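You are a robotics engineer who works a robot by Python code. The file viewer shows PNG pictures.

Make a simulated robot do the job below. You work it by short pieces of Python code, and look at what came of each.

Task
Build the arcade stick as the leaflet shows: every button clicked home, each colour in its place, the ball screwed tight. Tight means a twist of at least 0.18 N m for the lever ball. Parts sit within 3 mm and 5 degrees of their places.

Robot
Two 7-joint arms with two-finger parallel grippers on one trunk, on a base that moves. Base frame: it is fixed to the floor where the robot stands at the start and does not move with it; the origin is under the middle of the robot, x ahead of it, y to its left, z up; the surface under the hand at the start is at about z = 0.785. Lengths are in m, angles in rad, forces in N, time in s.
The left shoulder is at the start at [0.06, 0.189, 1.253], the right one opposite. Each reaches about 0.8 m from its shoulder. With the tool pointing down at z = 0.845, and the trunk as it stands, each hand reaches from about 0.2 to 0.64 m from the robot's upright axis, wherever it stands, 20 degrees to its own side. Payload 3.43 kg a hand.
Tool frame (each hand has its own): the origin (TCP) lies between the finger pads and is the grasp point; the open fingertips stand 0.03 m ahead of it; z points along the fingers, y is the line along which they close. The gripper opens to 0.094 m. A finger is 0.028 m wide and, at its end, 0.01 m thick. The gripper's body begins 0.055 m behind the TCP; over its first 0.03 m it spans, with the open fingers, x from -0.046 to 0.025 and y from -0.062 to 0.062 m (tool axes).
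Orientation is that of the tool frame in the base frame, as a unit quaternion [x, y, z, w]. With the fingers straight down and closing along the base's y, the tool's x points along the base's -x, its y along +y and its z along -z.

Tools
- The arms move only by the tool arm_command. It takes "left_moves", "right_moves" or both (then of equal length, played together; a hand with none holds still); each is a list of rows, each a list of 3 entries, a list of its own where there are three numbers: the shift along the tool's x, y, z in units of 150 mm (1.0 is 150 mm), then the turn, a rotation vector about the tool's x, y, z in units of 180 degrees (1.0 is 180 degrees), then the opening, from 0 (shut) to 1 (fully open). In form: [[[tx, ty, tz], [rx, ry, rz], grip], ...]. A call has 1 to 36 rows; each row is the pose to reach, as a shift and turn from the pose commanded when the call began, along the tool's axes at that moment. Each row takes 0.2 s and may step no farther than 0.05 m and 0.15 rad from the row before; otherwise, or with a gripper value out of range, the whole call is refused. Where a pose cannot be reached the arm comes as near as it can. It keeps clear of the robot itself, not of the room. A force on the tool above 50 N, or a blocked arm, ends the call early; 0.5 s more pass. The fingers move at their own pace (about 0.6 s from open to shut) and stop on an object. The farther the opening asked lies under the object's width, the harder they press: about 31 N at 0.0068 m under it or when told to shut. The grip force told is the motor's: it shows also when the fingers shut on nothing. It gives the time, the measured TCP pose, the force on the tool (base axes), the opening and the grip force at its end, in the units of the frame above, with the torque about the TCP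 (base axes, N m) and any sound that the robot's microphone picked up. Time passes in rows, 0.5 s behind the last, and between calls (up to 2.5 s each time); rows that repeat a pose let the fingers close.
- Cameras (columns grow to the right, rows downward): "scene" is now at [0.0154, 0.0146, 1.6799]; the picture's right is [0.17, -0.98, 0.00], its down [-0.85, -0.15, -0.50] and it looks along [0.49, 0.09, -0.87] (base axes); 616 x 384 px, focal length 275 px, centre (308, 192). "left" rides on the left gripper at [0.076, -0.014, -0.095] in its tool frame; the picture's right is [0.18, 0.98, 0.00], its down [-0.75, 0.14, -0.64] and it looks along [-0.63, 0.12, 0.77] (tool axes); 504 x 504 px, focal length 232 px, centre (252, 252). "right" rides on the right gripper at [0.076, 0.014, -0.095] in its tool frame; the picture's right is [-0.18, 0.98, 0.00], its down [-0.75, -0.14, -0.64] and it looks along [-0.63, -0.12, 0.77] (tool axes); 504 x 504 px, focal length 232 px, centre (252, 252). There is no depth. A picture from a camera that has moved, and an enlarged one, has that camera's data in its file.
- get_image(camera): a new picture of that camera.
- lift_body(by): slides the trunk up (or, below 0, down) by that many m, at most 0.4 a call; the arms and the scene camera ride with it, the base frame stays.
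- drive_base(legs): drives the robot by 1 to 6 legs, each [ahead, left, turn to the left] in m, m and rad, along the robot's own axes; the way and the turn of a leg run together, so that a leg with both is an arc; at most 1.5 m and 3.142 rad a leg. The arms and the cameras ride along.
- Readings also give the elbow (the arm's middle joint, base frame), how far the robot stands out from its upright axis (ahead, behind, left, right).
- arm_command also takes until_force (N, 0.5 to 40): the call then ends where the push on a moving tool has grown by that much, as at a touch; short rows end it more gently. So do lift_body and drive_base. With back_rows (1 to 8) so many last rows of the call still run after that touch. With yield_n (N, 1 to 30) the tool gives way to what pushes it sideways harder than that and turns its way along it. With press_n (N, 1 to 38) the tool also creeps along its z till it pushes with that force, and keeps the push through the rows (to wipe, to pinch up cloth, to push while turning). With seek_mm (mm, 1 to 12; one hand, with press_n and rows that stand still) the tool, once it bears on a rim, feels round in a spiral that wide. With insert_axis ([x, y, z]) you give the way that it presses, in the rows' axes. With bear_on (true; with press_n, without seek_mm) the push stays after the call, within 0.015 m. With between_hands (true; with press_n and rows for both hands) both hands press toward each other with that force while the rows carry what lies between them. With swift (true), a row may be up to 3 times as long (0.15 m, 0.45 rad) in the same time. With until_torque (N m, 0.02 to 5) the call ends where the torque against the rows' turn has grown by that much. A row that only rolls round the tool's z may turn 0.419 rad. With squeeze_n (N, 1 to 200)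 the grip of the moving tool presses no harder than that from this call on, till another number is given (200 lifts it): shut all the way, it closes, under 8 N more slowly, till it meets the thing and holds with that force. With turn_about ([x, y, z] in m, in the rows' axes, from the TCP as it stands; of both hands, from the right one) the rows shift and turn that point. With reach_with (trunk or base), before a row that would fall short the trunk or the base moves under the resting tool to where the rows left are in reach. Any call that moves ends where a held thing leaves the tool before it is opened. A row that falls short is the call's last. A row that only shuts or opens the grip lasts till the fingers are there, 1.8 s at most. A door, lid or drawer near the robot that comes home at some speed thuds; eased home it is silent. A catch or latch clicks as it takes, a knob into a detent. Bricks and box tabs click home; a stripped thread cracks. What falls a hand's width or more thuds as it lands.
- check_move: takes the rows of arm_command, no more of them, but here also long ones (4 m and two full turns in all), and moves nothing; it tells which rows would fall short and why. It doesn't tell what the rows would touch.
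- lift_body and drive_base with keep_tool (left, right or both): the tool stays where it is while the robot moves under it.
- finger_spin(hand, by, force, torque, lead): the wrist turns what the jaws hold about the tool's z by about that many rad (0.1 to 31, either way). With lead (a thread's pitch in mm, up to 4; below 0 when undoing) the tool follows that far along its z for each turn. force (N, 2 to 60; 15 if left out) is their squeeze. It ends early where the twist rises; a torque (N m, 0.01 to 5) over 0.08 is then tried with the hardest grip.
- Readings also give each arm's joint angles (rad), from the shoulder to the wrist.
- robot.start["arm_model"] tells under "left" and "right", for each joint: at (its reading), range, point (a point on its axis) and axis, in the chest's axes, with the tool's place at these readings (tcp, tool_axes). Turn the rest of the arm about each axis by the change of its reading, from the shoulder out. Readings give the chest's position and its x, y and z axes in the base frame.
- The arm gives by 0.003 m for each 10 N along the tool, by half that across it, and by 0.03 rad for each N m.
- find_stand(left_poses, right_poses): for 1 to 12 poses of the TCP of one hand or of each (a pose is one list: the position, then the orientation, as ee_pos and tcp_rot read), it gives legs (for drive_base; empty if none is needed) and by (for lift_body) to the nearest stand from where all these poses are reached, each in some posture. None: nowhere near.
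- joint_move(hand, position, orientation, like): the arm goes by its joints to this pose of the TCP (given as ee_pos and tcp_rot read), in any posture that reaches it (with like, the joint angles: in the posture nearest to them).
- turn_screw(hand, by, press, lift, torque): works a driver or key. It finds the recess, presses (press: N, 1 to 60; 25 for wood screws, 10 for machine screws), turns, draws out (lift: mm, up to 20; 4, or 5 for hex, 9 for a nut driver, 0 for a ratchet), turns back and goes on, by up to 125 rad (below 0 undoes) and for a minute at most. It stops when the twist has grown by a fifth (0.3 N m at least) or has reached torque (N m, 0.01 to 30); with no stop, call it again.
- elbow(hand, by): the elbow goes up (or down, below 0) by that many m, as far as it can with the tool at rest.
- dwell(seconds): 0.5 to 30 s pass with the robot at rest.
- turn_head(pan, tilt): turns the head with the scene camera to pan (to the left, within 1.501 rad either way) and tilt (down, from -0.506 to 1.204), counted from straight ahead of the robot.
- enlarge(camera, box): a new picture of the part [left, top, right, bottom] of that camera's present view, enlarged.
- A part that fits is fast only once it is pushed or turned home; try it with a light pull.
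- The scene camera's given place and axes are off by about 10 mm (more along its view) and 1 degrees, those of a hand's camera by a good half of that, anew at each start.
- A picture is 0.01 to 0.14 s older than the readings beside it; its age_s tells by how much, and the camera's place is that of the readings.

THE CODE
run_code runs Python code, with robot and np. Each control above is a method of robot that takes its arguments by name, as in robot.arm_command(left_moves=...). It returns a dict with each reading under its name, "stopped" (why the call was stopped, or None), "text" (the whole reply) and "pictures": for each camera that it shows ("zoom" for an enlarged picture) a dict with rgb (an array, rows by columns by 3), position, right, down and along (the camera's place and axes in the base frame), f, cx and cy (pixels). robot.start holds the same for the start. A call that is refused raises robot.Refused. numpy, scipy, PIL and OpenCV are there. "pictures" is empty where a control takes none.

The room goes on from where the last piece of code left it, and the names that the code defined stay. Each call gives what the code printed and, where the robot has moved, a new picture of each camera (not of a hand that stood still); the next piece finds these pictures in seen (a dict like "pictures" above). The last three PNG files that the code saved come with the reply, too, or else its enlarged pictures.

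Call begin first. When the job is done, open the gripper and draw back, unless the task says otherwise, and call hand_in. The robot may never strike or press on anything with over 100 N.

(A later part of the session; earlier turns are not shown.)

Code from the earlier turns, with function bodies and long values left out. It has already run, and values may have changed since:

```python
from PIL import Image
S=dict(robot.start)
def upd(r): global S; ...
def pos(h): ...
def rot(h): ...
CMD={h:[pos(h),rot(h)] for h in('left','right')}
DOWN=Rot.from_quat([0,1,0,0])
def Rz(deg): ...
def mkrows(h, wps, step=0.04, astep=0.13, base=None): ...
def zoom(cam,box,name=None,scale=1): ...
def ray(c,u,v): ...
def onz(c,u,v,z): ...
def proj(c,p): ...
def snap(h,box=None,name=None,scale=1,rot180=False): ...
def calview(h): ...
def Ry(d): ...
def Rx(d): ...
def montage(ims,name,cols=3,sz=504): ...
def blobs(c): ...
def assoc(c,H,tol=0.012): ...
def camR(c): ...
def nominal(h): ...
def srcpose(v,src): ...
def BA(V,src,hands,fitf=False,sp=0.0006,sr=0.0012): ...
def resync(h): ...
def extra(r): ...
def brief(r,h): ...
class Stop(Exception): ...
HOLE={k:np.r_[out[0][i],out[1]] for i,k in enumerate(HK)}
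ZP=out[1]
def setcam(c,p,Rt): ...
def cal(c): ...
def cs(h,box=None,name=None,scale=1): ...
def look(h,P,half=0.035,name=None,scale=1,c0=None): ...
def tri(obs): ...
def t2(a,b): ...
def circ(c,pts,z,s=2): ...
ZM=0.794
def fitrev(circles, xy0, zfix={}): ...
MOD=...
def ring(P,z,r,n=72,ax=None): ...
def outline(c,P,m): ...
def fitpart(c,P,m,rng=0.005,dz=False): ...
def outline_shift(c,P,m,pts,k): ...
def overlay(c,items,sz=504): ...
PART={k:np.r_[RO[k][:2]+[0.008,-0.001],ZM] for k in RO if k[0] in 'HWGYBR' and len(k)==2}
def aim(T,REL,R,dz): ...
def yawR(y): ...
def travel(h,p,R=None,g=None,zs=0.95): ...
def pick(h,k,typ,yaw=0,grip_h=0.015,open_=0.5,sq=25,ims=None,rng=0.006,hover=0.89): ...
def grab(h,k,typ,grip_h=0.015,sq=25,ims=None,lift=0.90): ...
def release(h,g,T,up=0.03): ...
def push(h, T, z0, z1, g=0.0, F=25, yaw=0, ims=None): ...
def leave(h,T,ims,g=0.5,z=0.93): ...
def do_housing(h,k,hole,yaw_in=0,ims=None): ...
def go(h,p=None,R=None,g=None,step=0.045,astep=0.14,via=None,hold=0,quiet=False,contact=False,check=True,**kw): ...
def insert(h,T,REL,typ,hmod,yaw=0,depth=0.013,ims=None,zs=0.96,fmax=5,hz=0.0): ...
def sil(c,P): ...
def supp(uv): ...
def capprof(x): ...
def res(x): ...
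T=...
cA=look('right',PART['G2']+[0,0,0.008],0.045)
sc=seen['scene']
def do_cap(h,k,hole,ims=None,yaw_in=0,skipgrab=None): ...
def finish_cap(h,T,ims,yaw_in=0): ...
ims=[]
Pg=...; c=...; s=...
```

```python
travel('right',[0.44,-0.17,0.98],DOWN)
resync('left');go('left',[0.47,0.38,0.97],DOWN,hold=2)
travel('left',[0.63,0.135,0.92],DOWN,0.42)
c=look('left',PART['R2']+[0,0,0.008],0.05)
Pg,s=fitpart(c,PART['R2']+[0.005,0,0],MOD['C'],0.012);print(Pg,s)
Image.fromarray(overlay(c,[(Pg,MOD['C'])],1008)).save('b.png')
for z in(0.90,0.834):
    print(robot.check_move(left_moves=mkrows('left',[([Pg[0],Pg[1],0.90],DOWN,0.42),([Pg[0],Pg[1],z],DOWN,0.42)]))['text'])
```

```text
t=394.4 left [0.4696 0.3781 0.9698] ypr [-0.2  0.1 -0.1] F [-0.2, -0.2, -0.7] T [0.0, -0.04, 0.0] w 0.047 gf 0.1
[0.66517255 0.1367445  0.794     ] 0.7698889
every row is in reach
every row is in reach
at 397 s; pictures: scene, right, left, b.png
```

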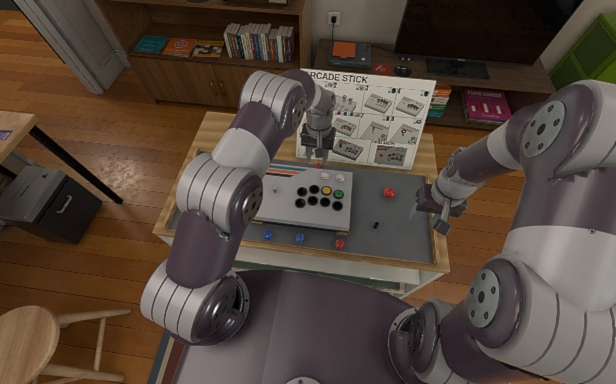

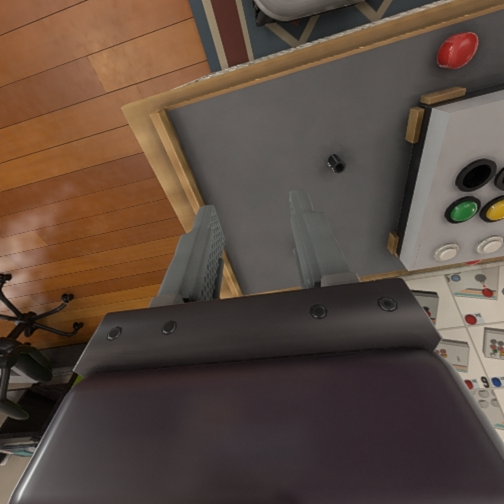

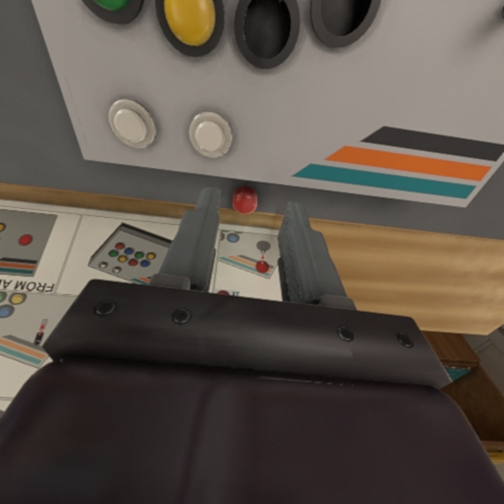

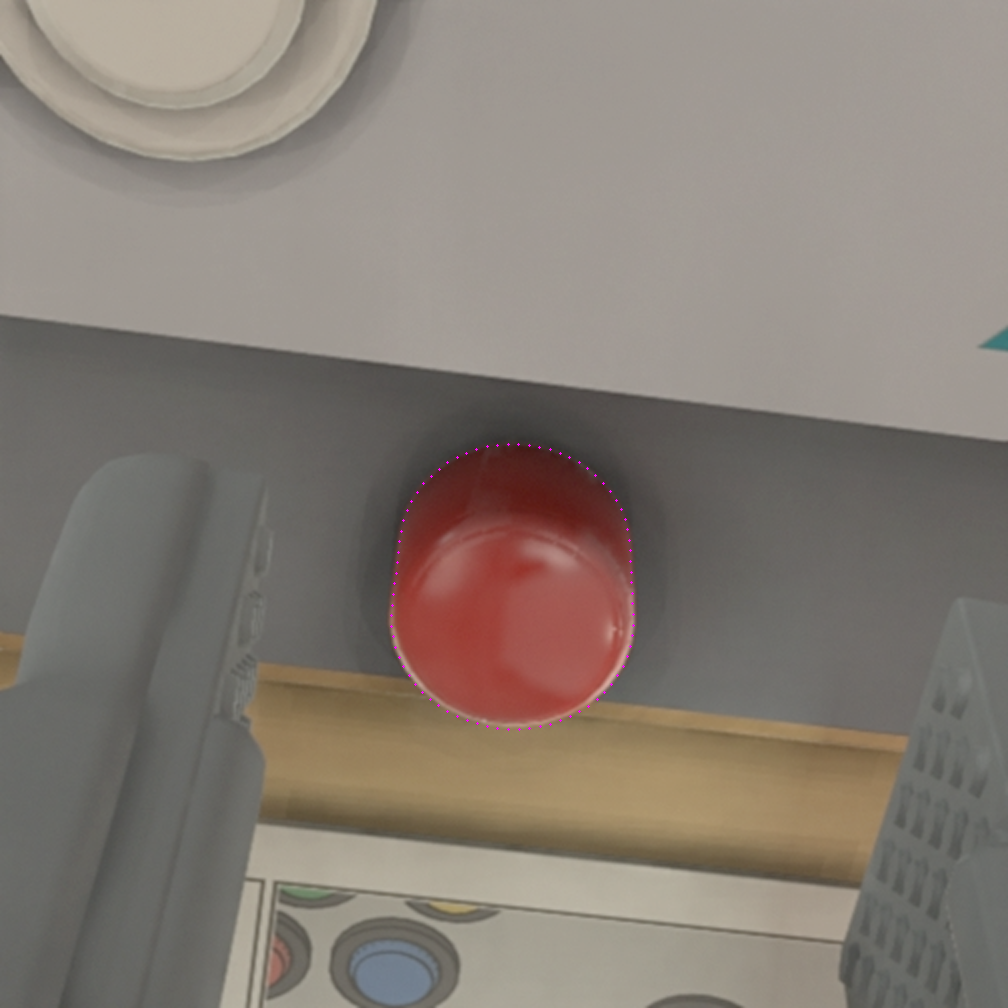

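```python
print(np.round(onz(c,250,189,ZP),4))
PART['R2']=Pg
ims=[]
try:
    go('left',[Pg[0],Pg[1],0.89],yawR(0),hold=2)
    c=look('left',Pg+[0,0,0.008],0.035);Pg,s=fitpart(c,Pg,MOD['C'],0.003);print(Pg,s);PART['R2']=Pg
    do_cap('left','R2','b2',ims=ims)
    P1,s=pick('left','B1','C',yaw=0,open_=0.42,ims=ims,rng=0.008,hover=0.885)
finally: montage(ims,'a.png',3)
```

```text
[0.6252 0.1299 0.8456]
t=397.5 left [0.6642 0.1362 0.8916] ypr [-0.1 -0.1  0.2] F [-0.5, 0.0, 0.0] T [-0.03, 0.0, 0.01] w 0.0399 gf 0.0
[0.66487255 0.1356445  0.794     ] 0.8249733
before grip rel [-0.0007  0.0007  0.0398] 0.74
t=401.3 left [0.6636 0.1357 0.8335] ypr [ 0.1 -0.1  0. ] F [-0.4, -0.8, -0.1] T [-0.03, 0.0, -0.01] w 0.0219 gf 18.0
gripped rel [-0.0001  0.0002  0.0398] 0.54
w 0.0219
hover: hole dev [ 0.0005 -0.0004  0.    ] 0.69 rel [ 0.0002 -0.0003  0.0398] 0.79
 offs [[0.0007, -0.0], [0.0009, 0.0004], [-0.0005, 0.0]]
t=407.9 left [0.5414 0.128  0.8833] ypr [ 0.1 -0.1  0. ] F [-0.1, -0.5, -0.9] T [0.01, -0.01, 0.02] w 0.0219 gf 18.6
part vs mouth [ 0.0003 -0.0002 -0.0062]
t=415.8 left [0.5414 0.1279 0.8868] ypr [ 0.1 -0.2 -0.2] F [1.2, -0.1, 1.8] T [-0.01, -0.03, 0.03] w 0.0 gf 2.6
  >> heard: snap | stopped in row 18 (left hand): the force on the tool changed by as much as was asked; the commanded pose now lies on the row's line, as far along as the tool got
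tip above panel 0.01
B1 seen [0.3805 0.2423 0.794 ] moved [ 0.0041 -0.0016  0.    ] score 0.81
at 420 s; pictures: scene, left, a.png
```

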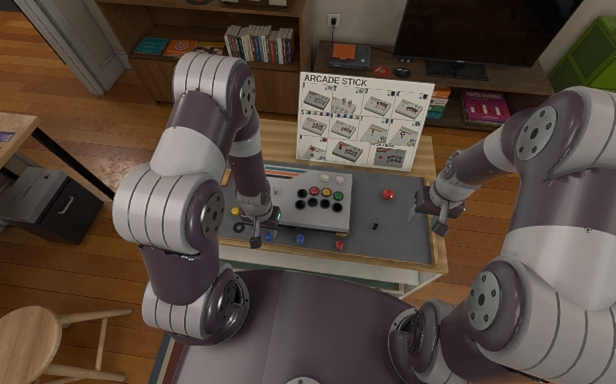

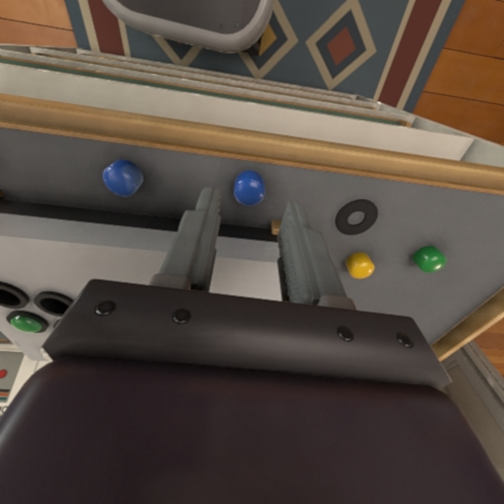

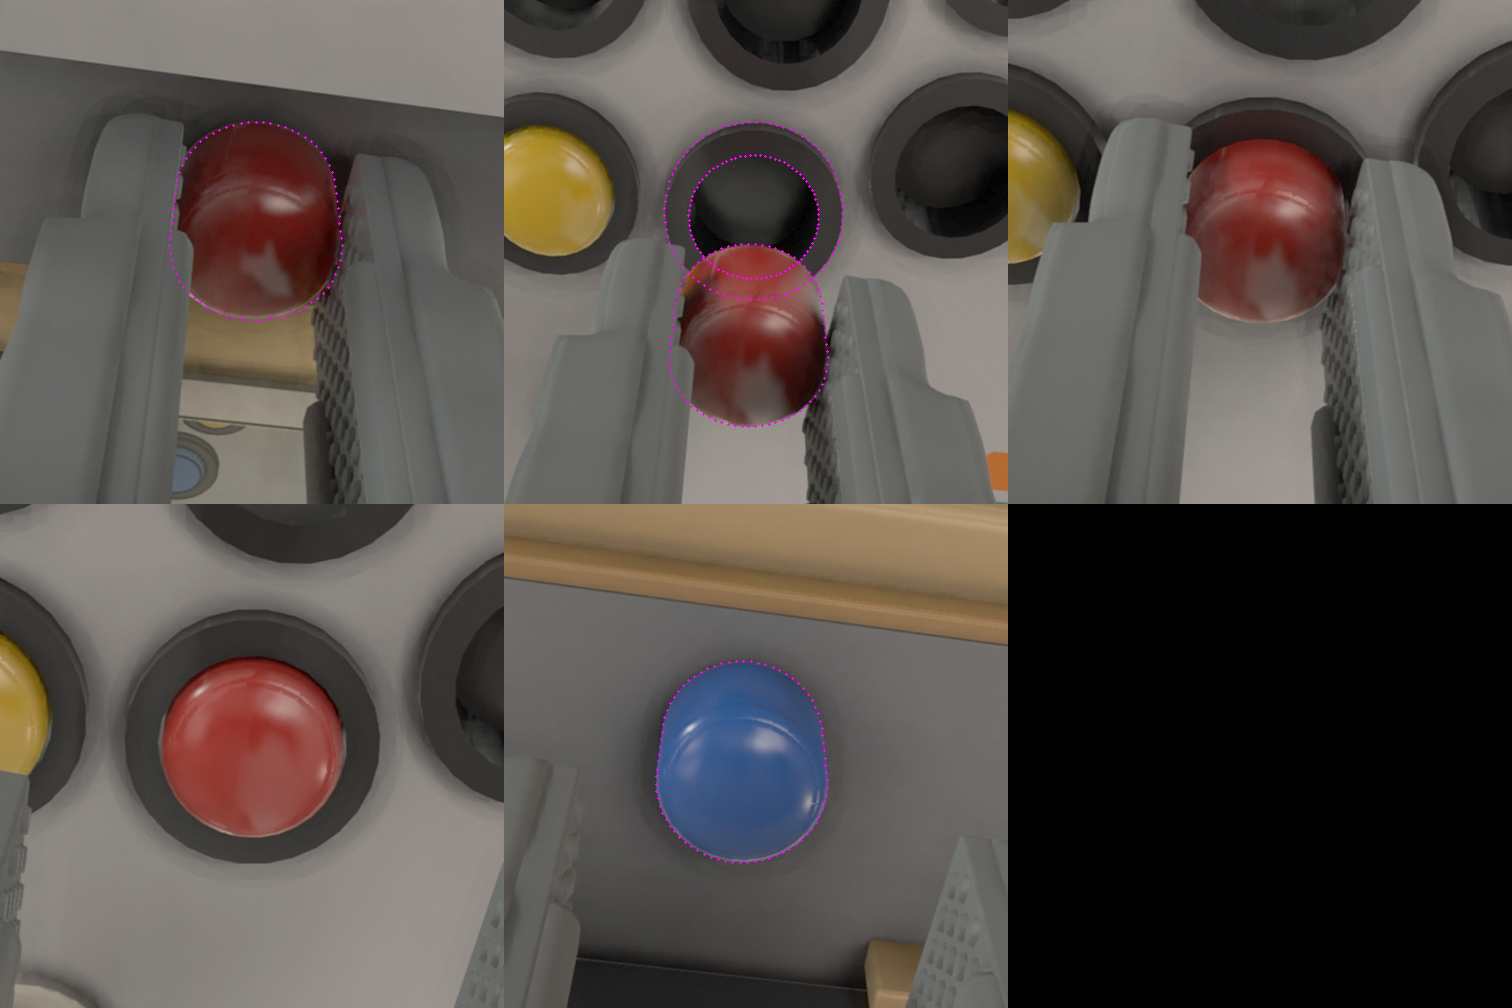

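```python
ims=[]
for k in('Y1','G1','B2'): PART[k][:2]+=[0.004,-0.001]
try:
    do_cap('left','B1','b1',ims=ims)
    P1,s=pick('left','Y1','C',yaw=0,open_=0.42,ims=ims,rng=0.008,hover=0.885)
finally: montage(ims,'a.png',3)
```

```text
before grip rel [ 0.0006 -0.001   0.0414] 0.79
t=424.0 left [0.381  0.243  0.8346] ypr [-0.1  0.1 -0.2] F [0.0, 0.5, 1.1] T [0.01, -0.01, 0.03] w 0.0224 gf 17.3
gripped rel [ 0.0004 -0.0003  0.0414] 0.68
w 0.0224
hover: hole dev [0.0006 0.0002 0.    ] 0.74 rel [ 0.0005 -0.0005  0.0414] 0.85
 offs [[0.0002, 0.0002], [-0.001, -0.0012], [0.0002, -0.0026]]
t=430.7 left [0.5263 0.1638 0.8845] ypr [-0.1  0.  -0.2] F [0.0, 0.0, -0.1] T [-0.01, 0.06, 0.01] w 0.0224 gf 17.8
part vs mouth [ 0.0003 -0.0009 -0.0068]
t=438.0 left [0.5275 0.1629 0.8855] ypr [-0.2 -0.1 -0. ] F [1.1, 0.0, 0.5] T [0.04, 0.05, 0.02] w 0.0 gf 2.4
  >> heard: snap | stopped in row 17 (left hand): the force on the tool changed by as much as was asked; the commanded pose now lies on the row's line, as far along as the tool got
tip above panel 0.0086
Y1 seen [0.4444 0.3705 0.794 ] moved [-0.0001 -0.0001  0.    ] score 0.92
at 443 s; pictures: scene, right, left, a.png
```

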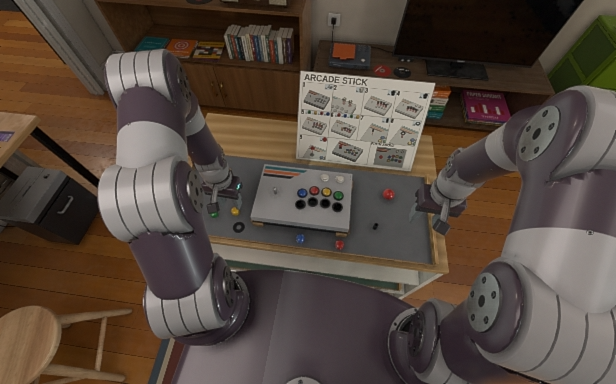

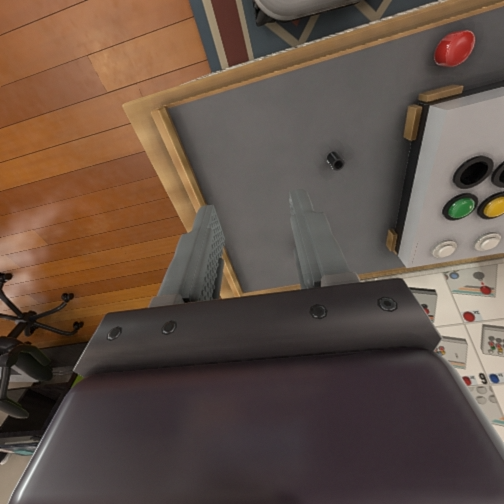

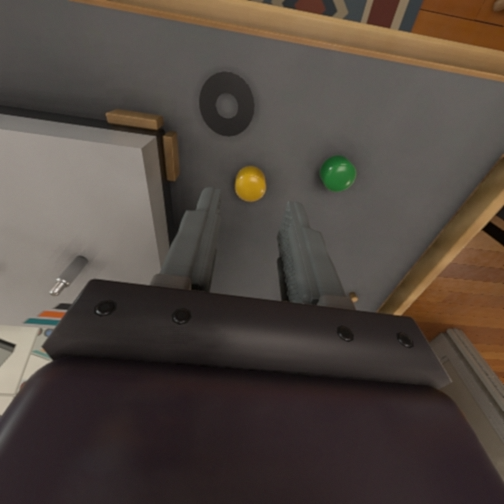

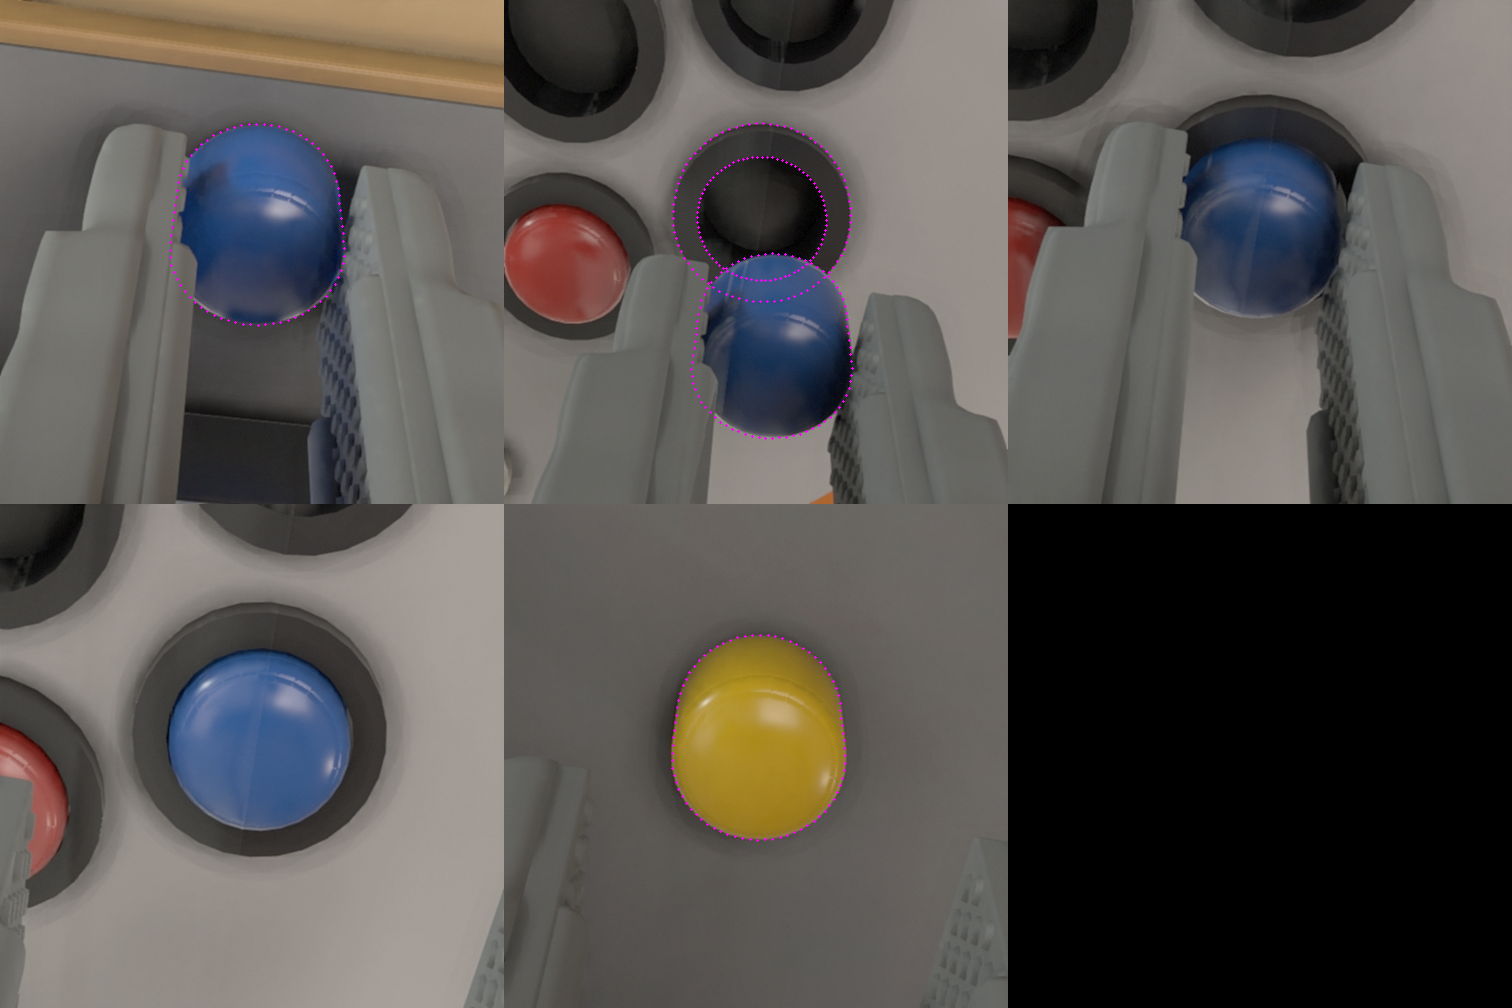

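```python
ims=[]
try:
    do_cap('left','Y1','f1',ims=ims)
    P1,s=pick('left','G1','C',yaw=0,open_=0.42,ims=ims,rng=0.008,hover=0.885)
finally: montage(ims,'a.png',3)
```

```text
before grip rel [ 0.0028 -0.0001  0.0401] 0.83
t=446.5 left [0.4456 0.371  0.8342] ypr [ 0.  -0.1 -0. ] F [0.3, -0.7, 0.2] T [-0.03, -0.03, 0.02] w 0.0225 gf 17.5
gripped rel [ 0.0023 -0.0004  0.0401] 0.69
w 0.0223
hover: hole dev [ 0.0001 -0.0002  0.    ] 0.79 rel [ 0.002  -0.0003  0.0401] 0.87
 offs [[0.0001, -0.001], [0.0001, -0.0008], [-0.0001, -0.001]]
t=453.4 left [0.4883 0.1622 0.8894] ypr [ 0.  -0.1  0.1] F [0.8, 0.0, 0.8] T [0.0, -0.04, 0.01] w 0.0223 gf 18.1
  >> stopped in row 4 (left hand): the force on the tool changed by as much as was asked; the commanded pose now lies on the row's line, as far along as the tool got
part vs mouth [0.0019 0.0001 0.    ]
Traceback (most recent call last):
  File "code49", line 4, in <module>
    do_cap('left','Y1','f1',ims=ims)
    ~~~~~~^^^^^^^^^^^^^^^^^^^^^^^^^^
  File "code45", line 8, in do_cap
    if d[2]>-0.003: raise Stop('not in')
                    ^^^^^^^^^^^^^^^^^^^^
Stop: not in
at 453 s; pictures: scene, left, a.png
```

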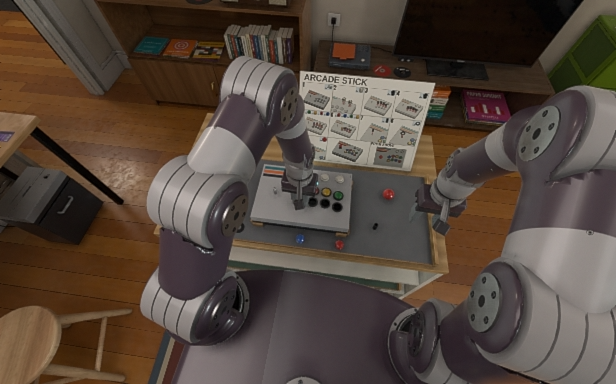

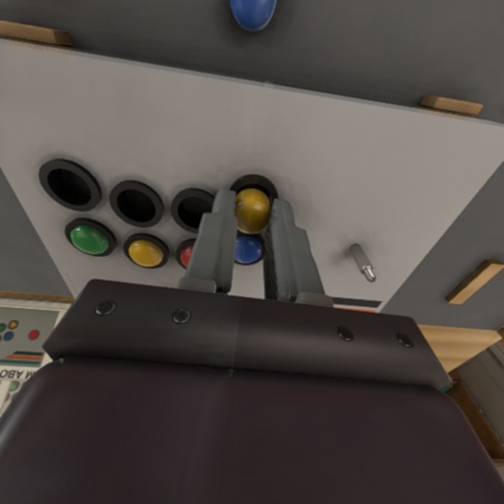

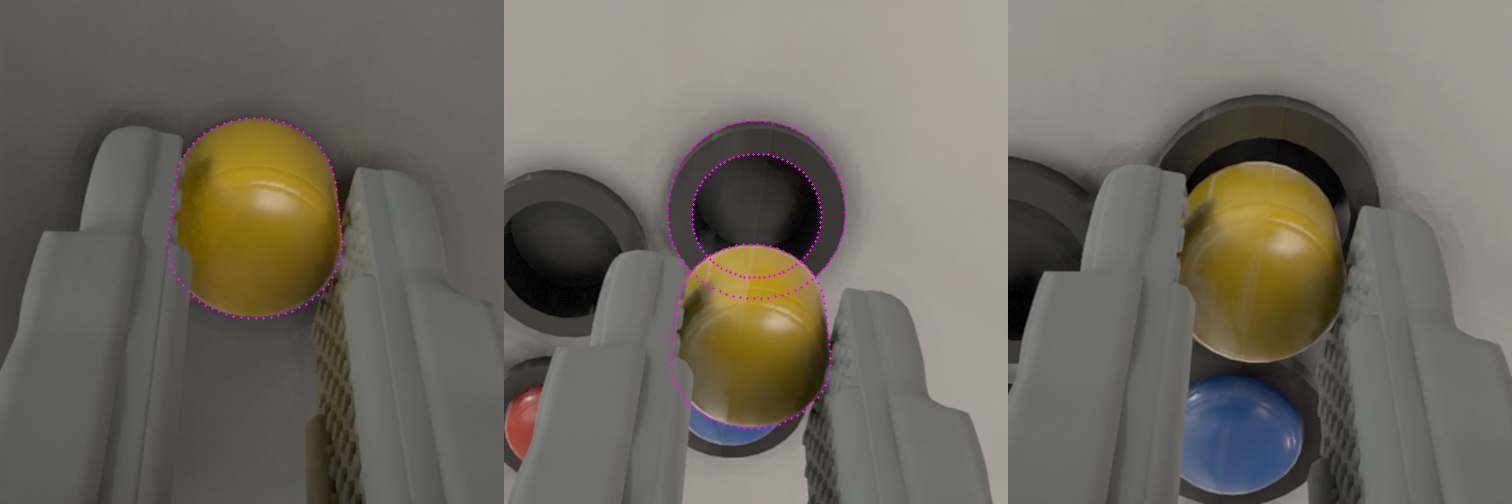

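```python
def retry(h,T,REL,typ,hmod,depth,ims,fmax=4):
    c=look(h,T+[0,0,0.008],0.035);Ph,s=fitpart(c,T,MOD[hmod],0.002)
    Pp,s2=fitpart(c,c['P']+c['R'].apply(REL),MOD[typ],0.0015)
    e1=(Pp-Ph)[:2];e2=(c['P']+c['R'].apply(REL)-T)[:2];print('err picture',np.round(e1,4),'readings',np.round(e2,4))
    e=0.7*e1+0.3*e2
    go(h,CMD[h][0]+[0,0,0.004],contact=True,quiet=True)
    go(h,CMD[h][0]-np.r_[e,0],contact=True,quiet=True,hold=1)
    c=look(h,T+[0,0,0.008],0.035);d=c['P']+c['R'].apply(REL)-T;print('now',np.round(d,4));ims.append(overlay(c,[]))
    r=go(h,CMD[h][0]-[0,0,d[2]+depth],step=0.002,until_force=fmax,contact=True)
    c=look(h,T+[0,0,0.01],0.035);d=c['P']+c['R'].apply(REL)-T;print('part vs mouth',np.round(d,4));ims.append(overlay(c,[]))
    return d
T,REL=LAST;ims=[]
d=retry('left',T,REL,'C','Hs',0.006,ims)
montage(ims,'a.png',2)
```

```text
err picture [ 0.0029 -0.0005] readings [0.0019 0.0001]
now [-0.0018  0.0002  0.0046]
t=456.0 left [0.4852 0.1631 0.8835] ypr [ 0.1 -0.2  0.1] F [0.9, -0.5, 0.6] T [0.01, -0.05, -0.01] w 0.0223 gf 17.4
part vs mouth [-0.0008  0.0007 -0.0068]
at 456 s; pictures: scene, left, a.png
```

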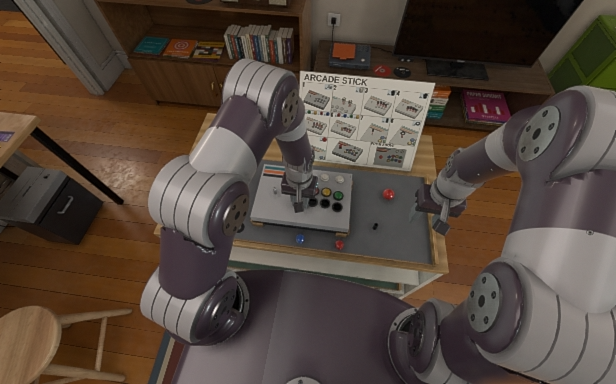

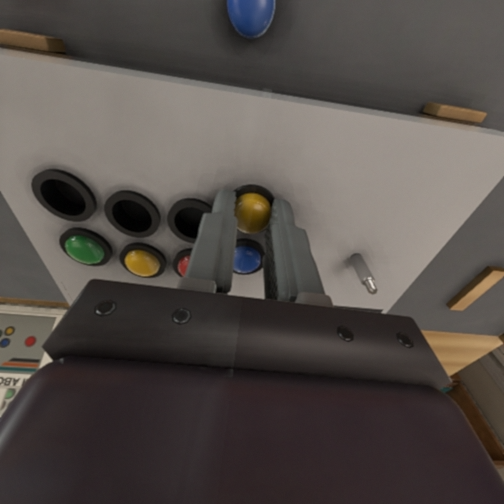

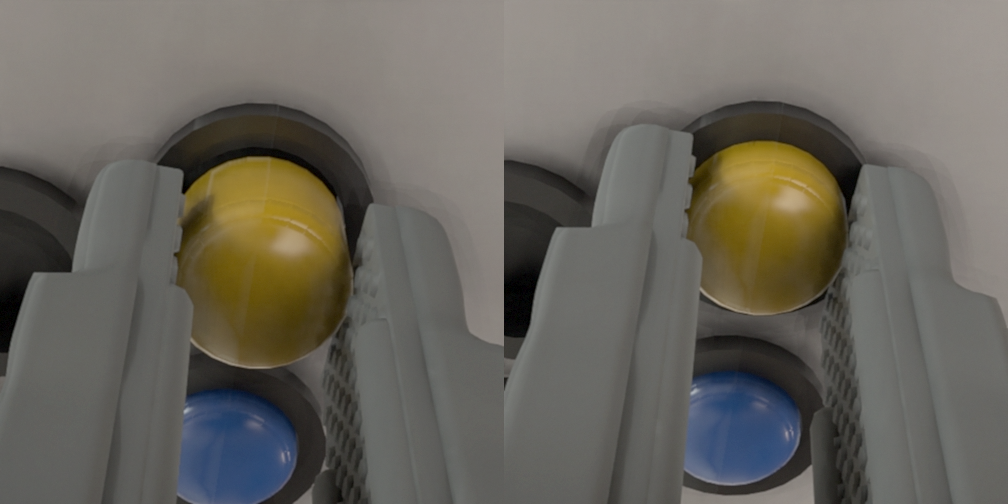

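```python
def do_cap(h,k,hole,ims=None,yaw_in=0):
    REL=grab(h,k,'C',grip_h=0.009,ims=ims,sq=20)
    if not 0.021<S[h+'_width']<0.025: raise Stop('bad grip')
    T=HOLE[hole]+[0,0,0.004]
    d,REL=insert(h,T,REL,'C','Hs',yaw=yaw_in,depth=0.006,ims=ims,fmax=4)
    globals()['LAST']=(T,REL)
    if d[2]>-0.003: d=retry(h,T,REL,'C','Hs',0.006,ims)
    if d[2]>-0.003: raise Stop('not in')
    finish_cap(h,T,ims,yaw_in)
ims=[]
try:
    finish_cap('left',T,ims)
    P1,s=pick('left','G1','C',yaw=0,open_=0.42,ims=ims,rng=0.008,hover=0.885)
    if s<0.6: raise Stop('poor fit')
    do_cap('left','G1','f2',ims=ims)
    P1,s=pick('left','B2','C',yaw=0,open_=0.42,ims=ims,rng=0.008,hover=0.885)
finally: montage(ims,'a.png',4,380)
```

```text
t=463.9 left [0.485  0.162  0.8857] ypr [0.1 0.1 0.1] F [0.6, 0.0, 0.1] T [0.03, 0.02, -0.02] w 0.0 gf 1.9
  >> heard: snap | stopped in row 19 (left hand): the force on the tool changed by as much as was asked; the commanded pose now lies on the row's line, as far along as the tool got
tip above panel 0.0089
G1 seen [0.4232 0.4373 0.794 ] moved [-0.0015  0.0011  0.    ] score 0.64
before grip rel [ 0.0014 -0.0009  0.04  ] 0.61
t=473.3 left [0.4233 0.4372 0.8354] ypr [-0.1 -0.1 -0.2] F [0.0, 0.1, 0.0] T [0.0, -0.05, -0.01] w 0.0224 gf 18.2
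gripped rel [ 0.0015 -0.0003  0.04  ] 0.55
w 0.0224
hover: hole dev [ 0.0001 -0.0003  0.    ] 0.7 rel [ 0.002  -0.0007  0.04  ] 0.68
 offs [[0.0004, 0.0004], [0.0005, 0.0002], [-0.0007, -0.0001]]
t=481.0 left [0.5015 0.1243 0.883 ] ypr [-0.1  0.  -0.1] F [-1.3, 0.7, 0.7] T [0.02, -0.01, 0.01] w 0.0224 gf 18.3
part vs mouth [-0.0004 -0.0017 -0.0067]
t=488.3 left [0.5007 0.1262 0.8855] ypr [-0.1 -0.1  0.1] F [-0.2, -0.5, 1.6] T [-0.01, -0.01, 0.02] w 0.0 gf 3.1
  >> heard: snap | stopped in row 16 (left hand): the force on the tool changed by as much as was asked; the commanded pose now lies on the row's line, as far along as the tool got
tip above panel 0.0084
B2 seen [0.3913 0.1446 0.794 ] moved [ 0.0022 -0.0005  0.    ] score 0.87
at 492 s; pictures: scene, right, left, a.png
```

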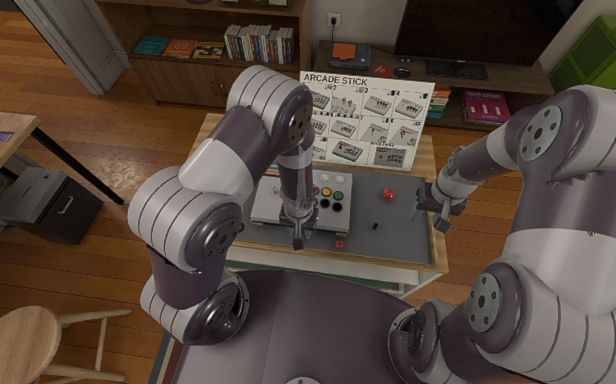

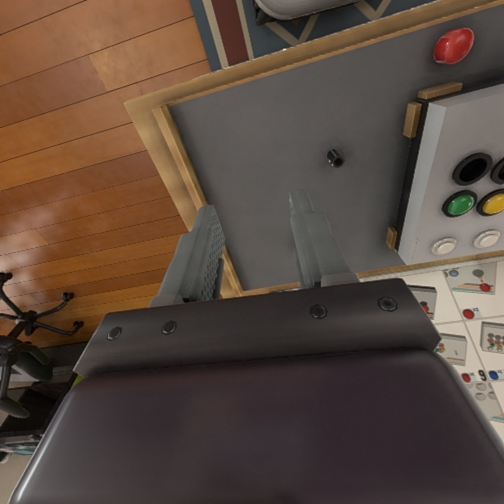

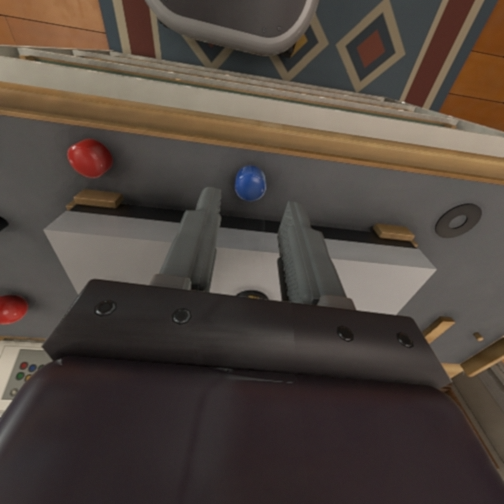

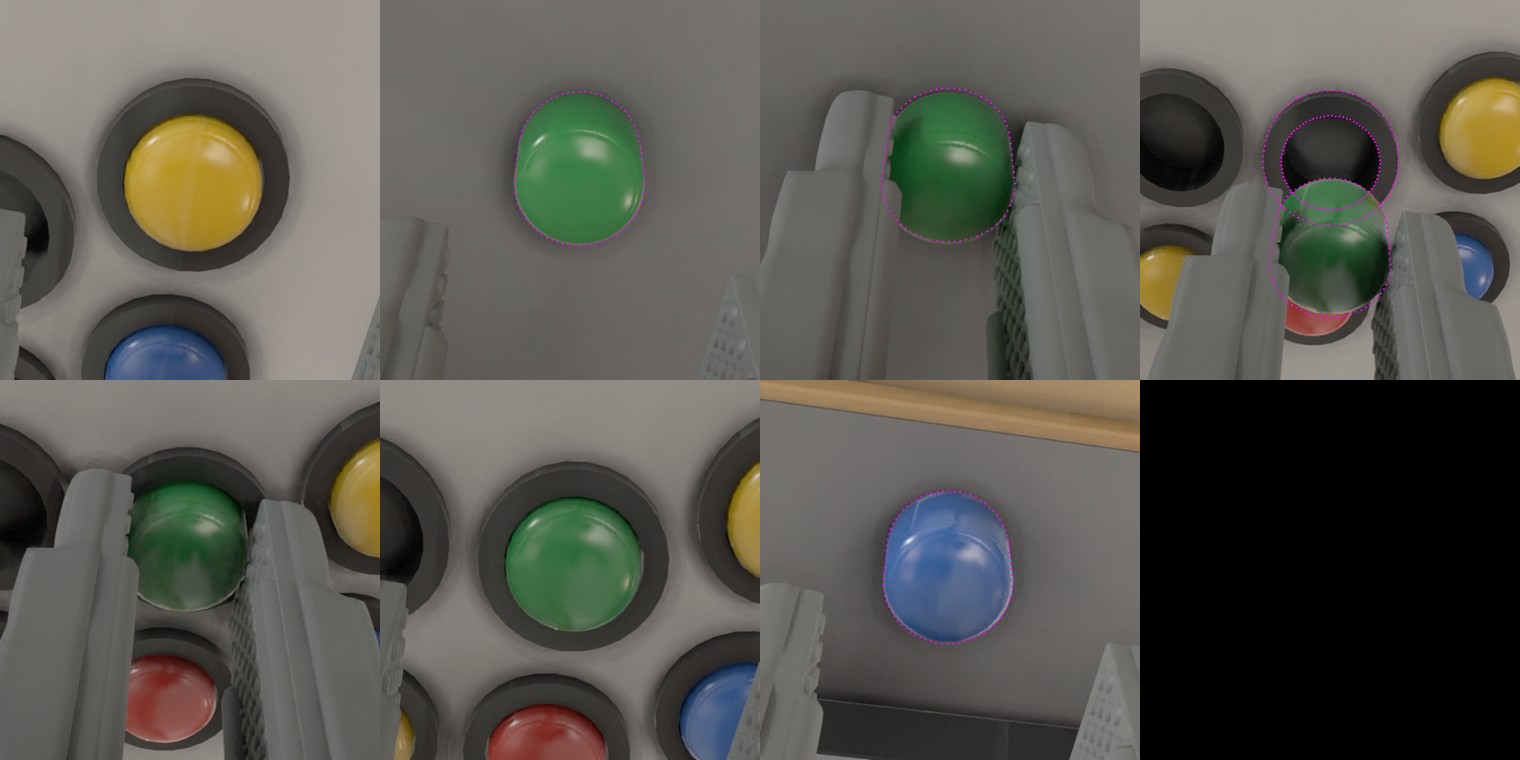

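```python
ims=[]
try:
    do_cap('left','B2','f3',ims=ims)
    travel('left',[0.44,0.42,0.97],DOWN)
    print(S['chest position'],S['robot x, y, heading'],pos('right'))
    resync('right');go('right',[0.42,-0.08,0.96],DOWN,hold=2)
    P1,s=pick('right','R1','C',yaw=0,open_=0.42,ims=ims,rng=0.008,hover=0.885)
finally: montage(ims,'a.png',3)
```

```text
before grip rel [ 0.0008 -0.0005  0.0399] 0.95
t=496.4 left [0.3901 0.1453 0.8351] ypr [ 0.  0. -0.] F [0.2, 0.2, -0.3] T [0.01, 0.0, 0.02] w 0.0223 gf 17.5
gripped rel [ 0.0009 -0.0002  0.0399] 0.74
w 0.0223
hover: hole dev [ 0.0001 -0.0007  0.    ] 0.69 rel [ 0.0009 -0.0005  0.0399] 0.89
 offs [[-0.0008, 0.0007], [-0.0006, -0.0003], [-0.002, -0.0]]
t=503.0 left [0.5049 0.087  0.8811] ypr [ 0.  0. -0.] F [0.0, -0.2, -0.3] T [-0.04, -0.04, -0.01] w 0.0223 gf 17.8
part vs mouth [ 0.0012 -0.     -0.0082]
t=510.8 left [0.5011 0.0866 0.8867] ypr [ 0.  -0.2 -0. ] F [0.0, 0.6, 1.3] T [0.04, 0.02, 0.01] w 0.0 gf 0.1
  >> heard: snap | stopped in row 16 (left hand): the force on the tool changed by as much as was asked; the commanded pose now lies on the row's line, as far along as the tool got
tip above panel 0.0091
[0.0763, 0.0606, 1.1676] [0.0749, 0.0635, 0.006] [ 0.4467 -0.1736  0.9889]
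t=517.5 right [ 0.4181 -0.0796  0.9608] ypr [-0.1  0.1  0.2] F [0.0, -0.7, 0.8] T [0.01, -0.03, 0.01] w 0.0465 gf 0.2
R1 seen [0.394  0.0233 0.794 ] moved [ 0.0032 -0.0008  0.    ] score 0.85
at 519 s; pictures: scene, right, left, a.png
```

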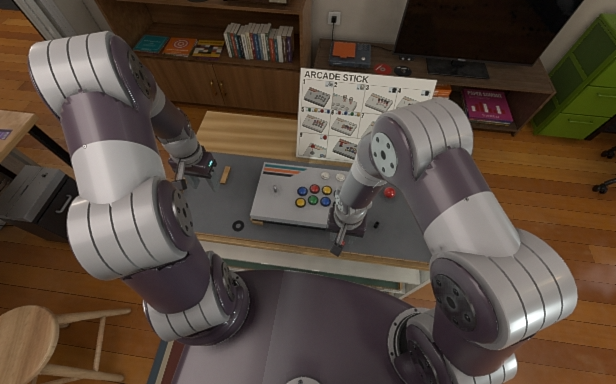

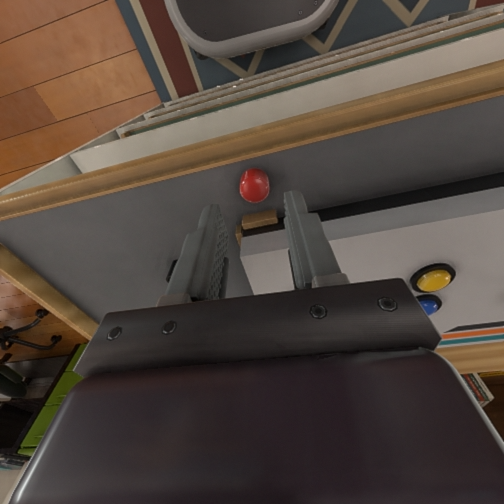

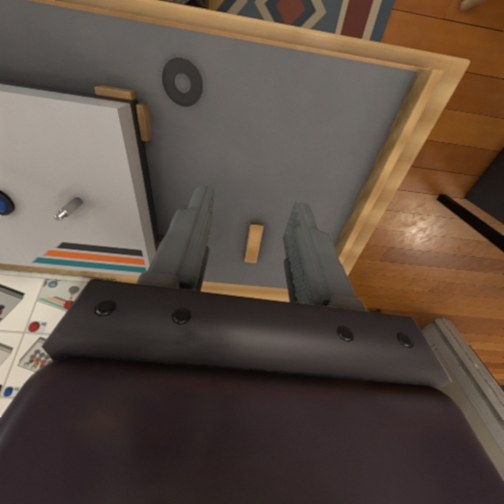

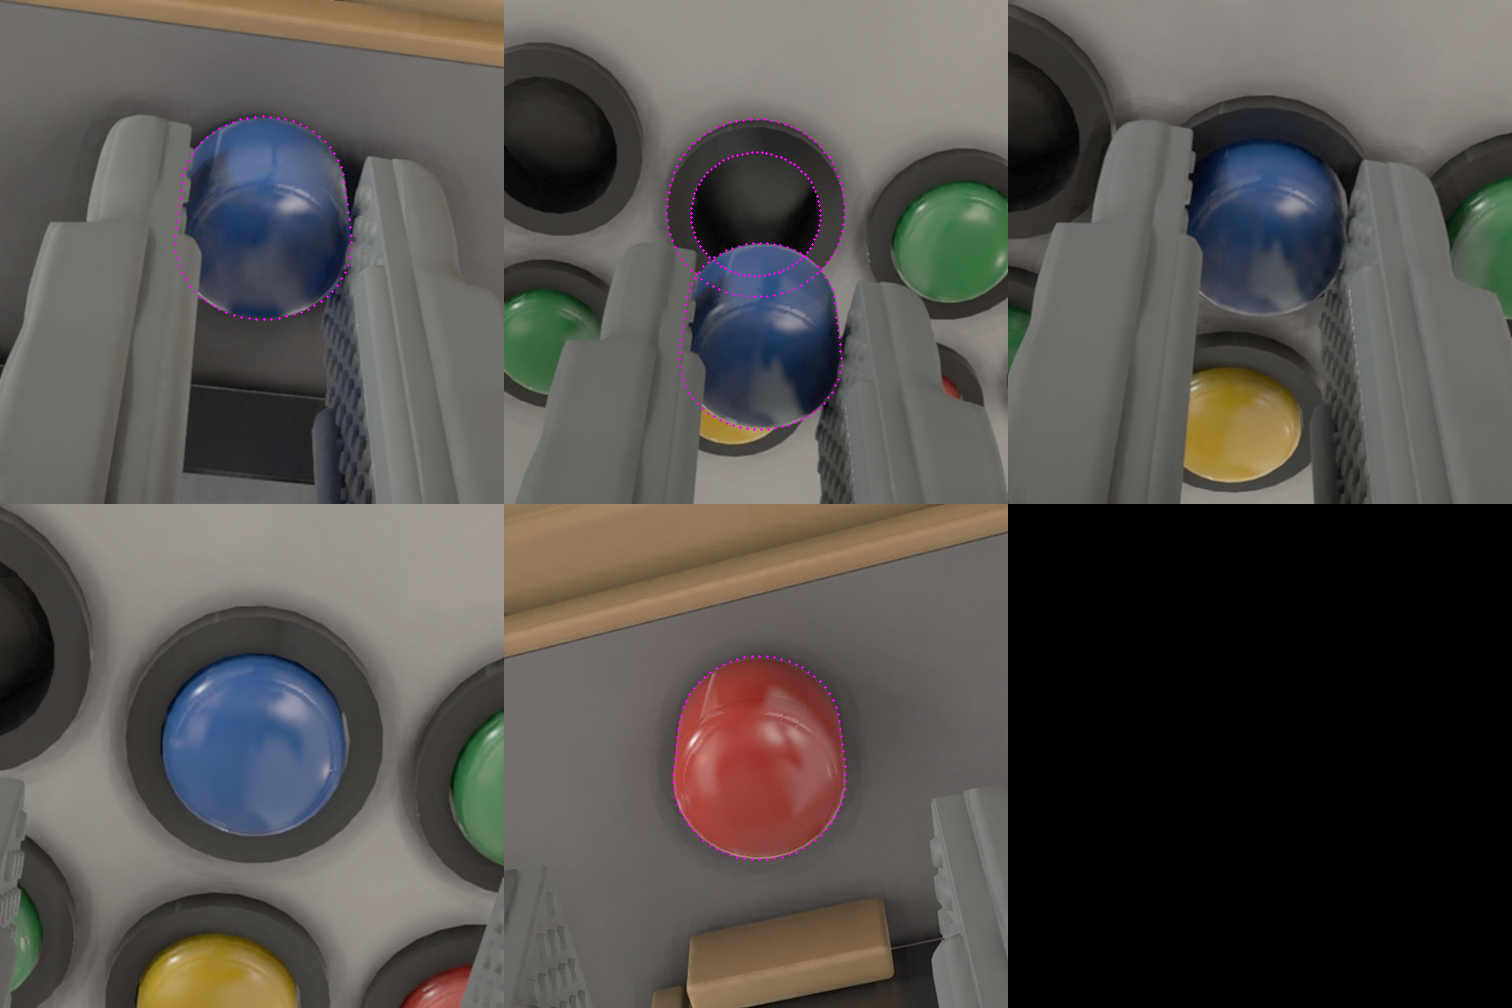

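```python
ims=[]
try:
    do_cap('right','R1','f4',ims=ims)
finally: montage(ims,'a.png',4,380)
Ps=np.array([0.469,-0.080,ZM])
travel('right',[Ps[0]+0.06,Ps[1],0.90],DOWN,0.6)
sA=look('right',Ps+[0,0,0.012],0.02)
go('right',[Ps[0]-0.05,Ps[1],0.885],DOWN,hold=2)
sB=look('right',Ps+[0,0,0.012],0.02)
montage([overlay(sA,[],756),overlay(sB,[],756)],'b.png',2,756)
```

```text
before grip rel [0.0011 0.0001 0.0381] 0.84
t=522.8 right [0.3942 0.0224 0.8324] ypr [ 0.   0.1 -0.1] F [-0.6, -0.2, 0.3] T [0.0, -0.01, -0.02] w 0.0224 gf 18.4
gripped rel [ 0.0015 -0.0004  0.0381] 0.69
w 0.0224
hover: hole dev [ 0.     -0.0004  0.    ] 0.75 rel [ 0.0016 -0.0002  0.0381] 0.89
 offs [[-0.0001, -0.0008], [0.0011, 0.0003], [0.0012, 0.0009]]
t=529.0 right [0.498  0.0485 0.8814] ypr [ 0.   0.1 -0.1] F [0.2, 0.7, -0.5] T [-0.02, 0.0, 0.0] w 0.0224 gf 18.2
part vs mouth [-0.0001  0.0007 -0.006 ]
t=536.7 right [0.497  0.0479 0.8853] ypr [-0.1  0.1  0.1] F [0.3, 0.3, 1.2] T [0.01, -0.02, 0.0] w 0.0001 gf 3.5
  >> heard: snap | stopped in row 20 (right hand): the force on the tool changed by as much as was asked; the commanded pose now lies on the row's line, as far along as the tool got
tip above panel 0.0088
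t=541.6 right [ 0.4177 -0.0806  0.8826] ypr [ 0.3 -0.3  0. ] F [-0.3, -1.2, 0.1] T [0.02, -0.02, 0.03] w 0.0561 gf 0.2
at 542 s; pictures: scene, right, a.png, b.png
```

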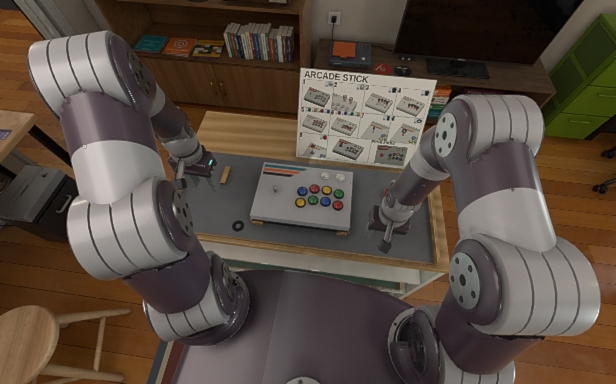

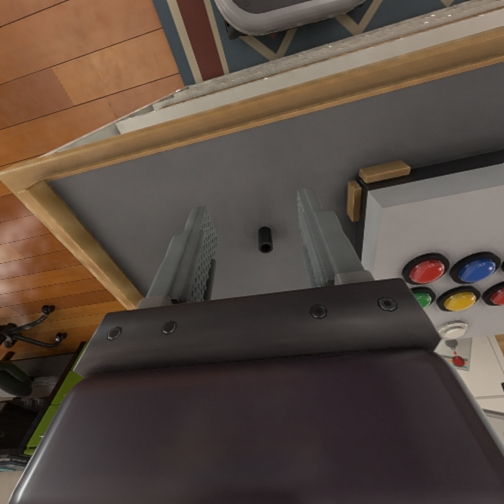

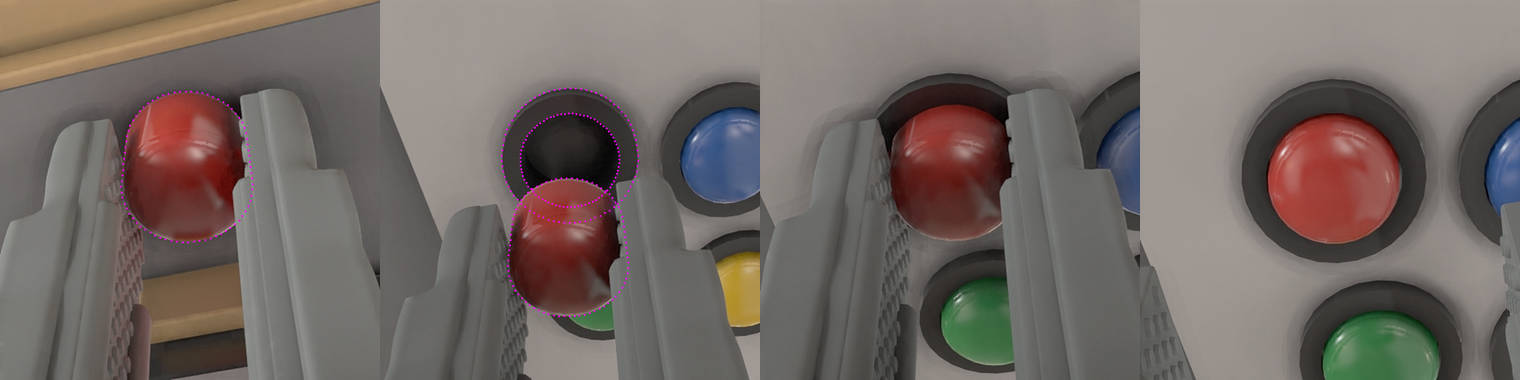

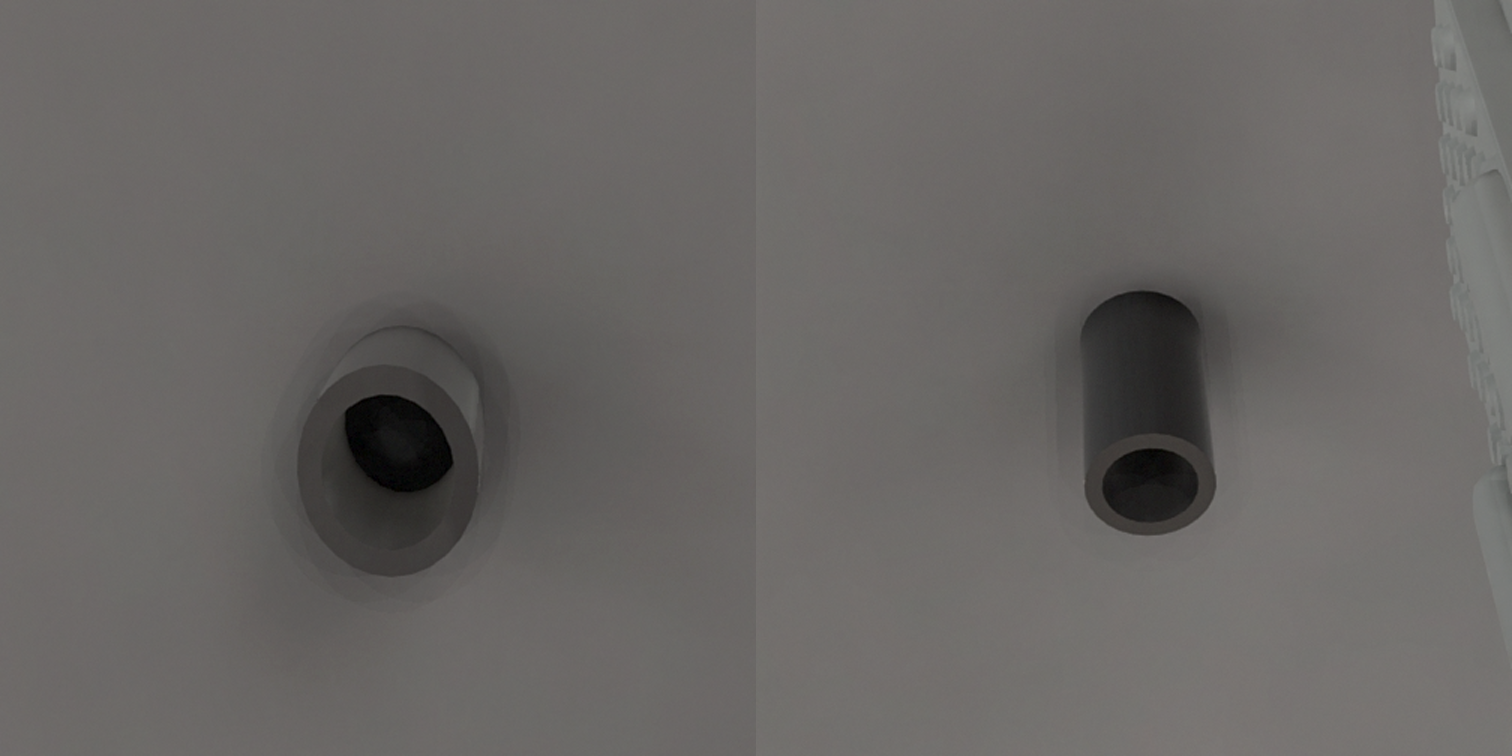

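```python
o=lambda L:[(u-756,v) for u,v in L]
xs=fitrev({'base':(ZM,.0065,[(sA,[(400,326),(350,345),(450,345),(478,385)],1.5),(sB,o([(1082,330),(1105,300),(1143,291),(1180,303),(1198,325)]),1.5)]),
'top':(.82,.0065,[(sA,[(298,465),(385,365),(478,470),(392,576),(320,400),(455,545)],1.5),(sB,o([(1085,487),(1150,433),(1216,482),(1150,535)]),1.5)]),
'in':(.82,.0047,[(sA,[(385,394),(322,465),(454,470),(392,549)],1.5),(sB,o([(1102,486),(1150,448),(1198,484),(1150,522)]),1.5)])},[.472,-.08],{'base':ZM})
PART['SL']=np.r_[xs[:2],ZM]
Sh=np.array([0.511,0.25,ZP])
resync('left');go('left',[0.46,0.36,0.96],DOWN,g=1.0,hold=2)
SV=[]
for p,y in(([0.46,0.25,0.925],0),([0.511,0.30,0.925],-90),([0.57,0.25,0.94],0)):
    go('left',p,yawR(y),hold=2,via=[(np.r_[p[:2],0.95],yawR(y))])
    SV.append(look('left',Sh+[0,0,0.02],0.028))
montage([overlay(c,[],756) for c in SV[:2]],'a.png',2,756)
montage([overlay(c,[],756) for c in SV[2:]],'b.png',1,756)
```

```text
xy [ 0.4735 -0.0803] rms 0.17
  base z 0.7939 h -0.0001 dia 0.0142
  top z 0.818 h 0.024 dia 0.0135
  in z 0.818 h 0.024 dia 0.0099
t=542.6 left [0.4601 0.3592 0.9609] ypr [ 0.  -0.2  0.3] F [0.0, 0.1, 0.6] T [-0.02, 0.01, -0.01] w 0.0935 gf 0.0
t=544.1 left [0.4585 0.2498 0.927 ] ypr [ 0.  -0.3  0.1] F [0.4, 1.4, 0.1] T [0.05, -0.02, 0.01] w 0.0935 gf 0.0
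t=547.3 left [0.5098 0.2986 0.9245] ypr [-89.8  -0.   -0.2] F [0.4, -0.2, -0.5] T [-0.01, 0.02, 0.03] w 0.0935 gf 0.1
t=550.4 left [0.5711 0.2508 0.9388] ypr [-0.1  0.  -0.1] F [0.2, 0.3, 0.4] T [-0.01, 0.04, 0.01] w 0.0935 gf 0.0
at 550 s; pictures: scene, left, a.png, b.png
```

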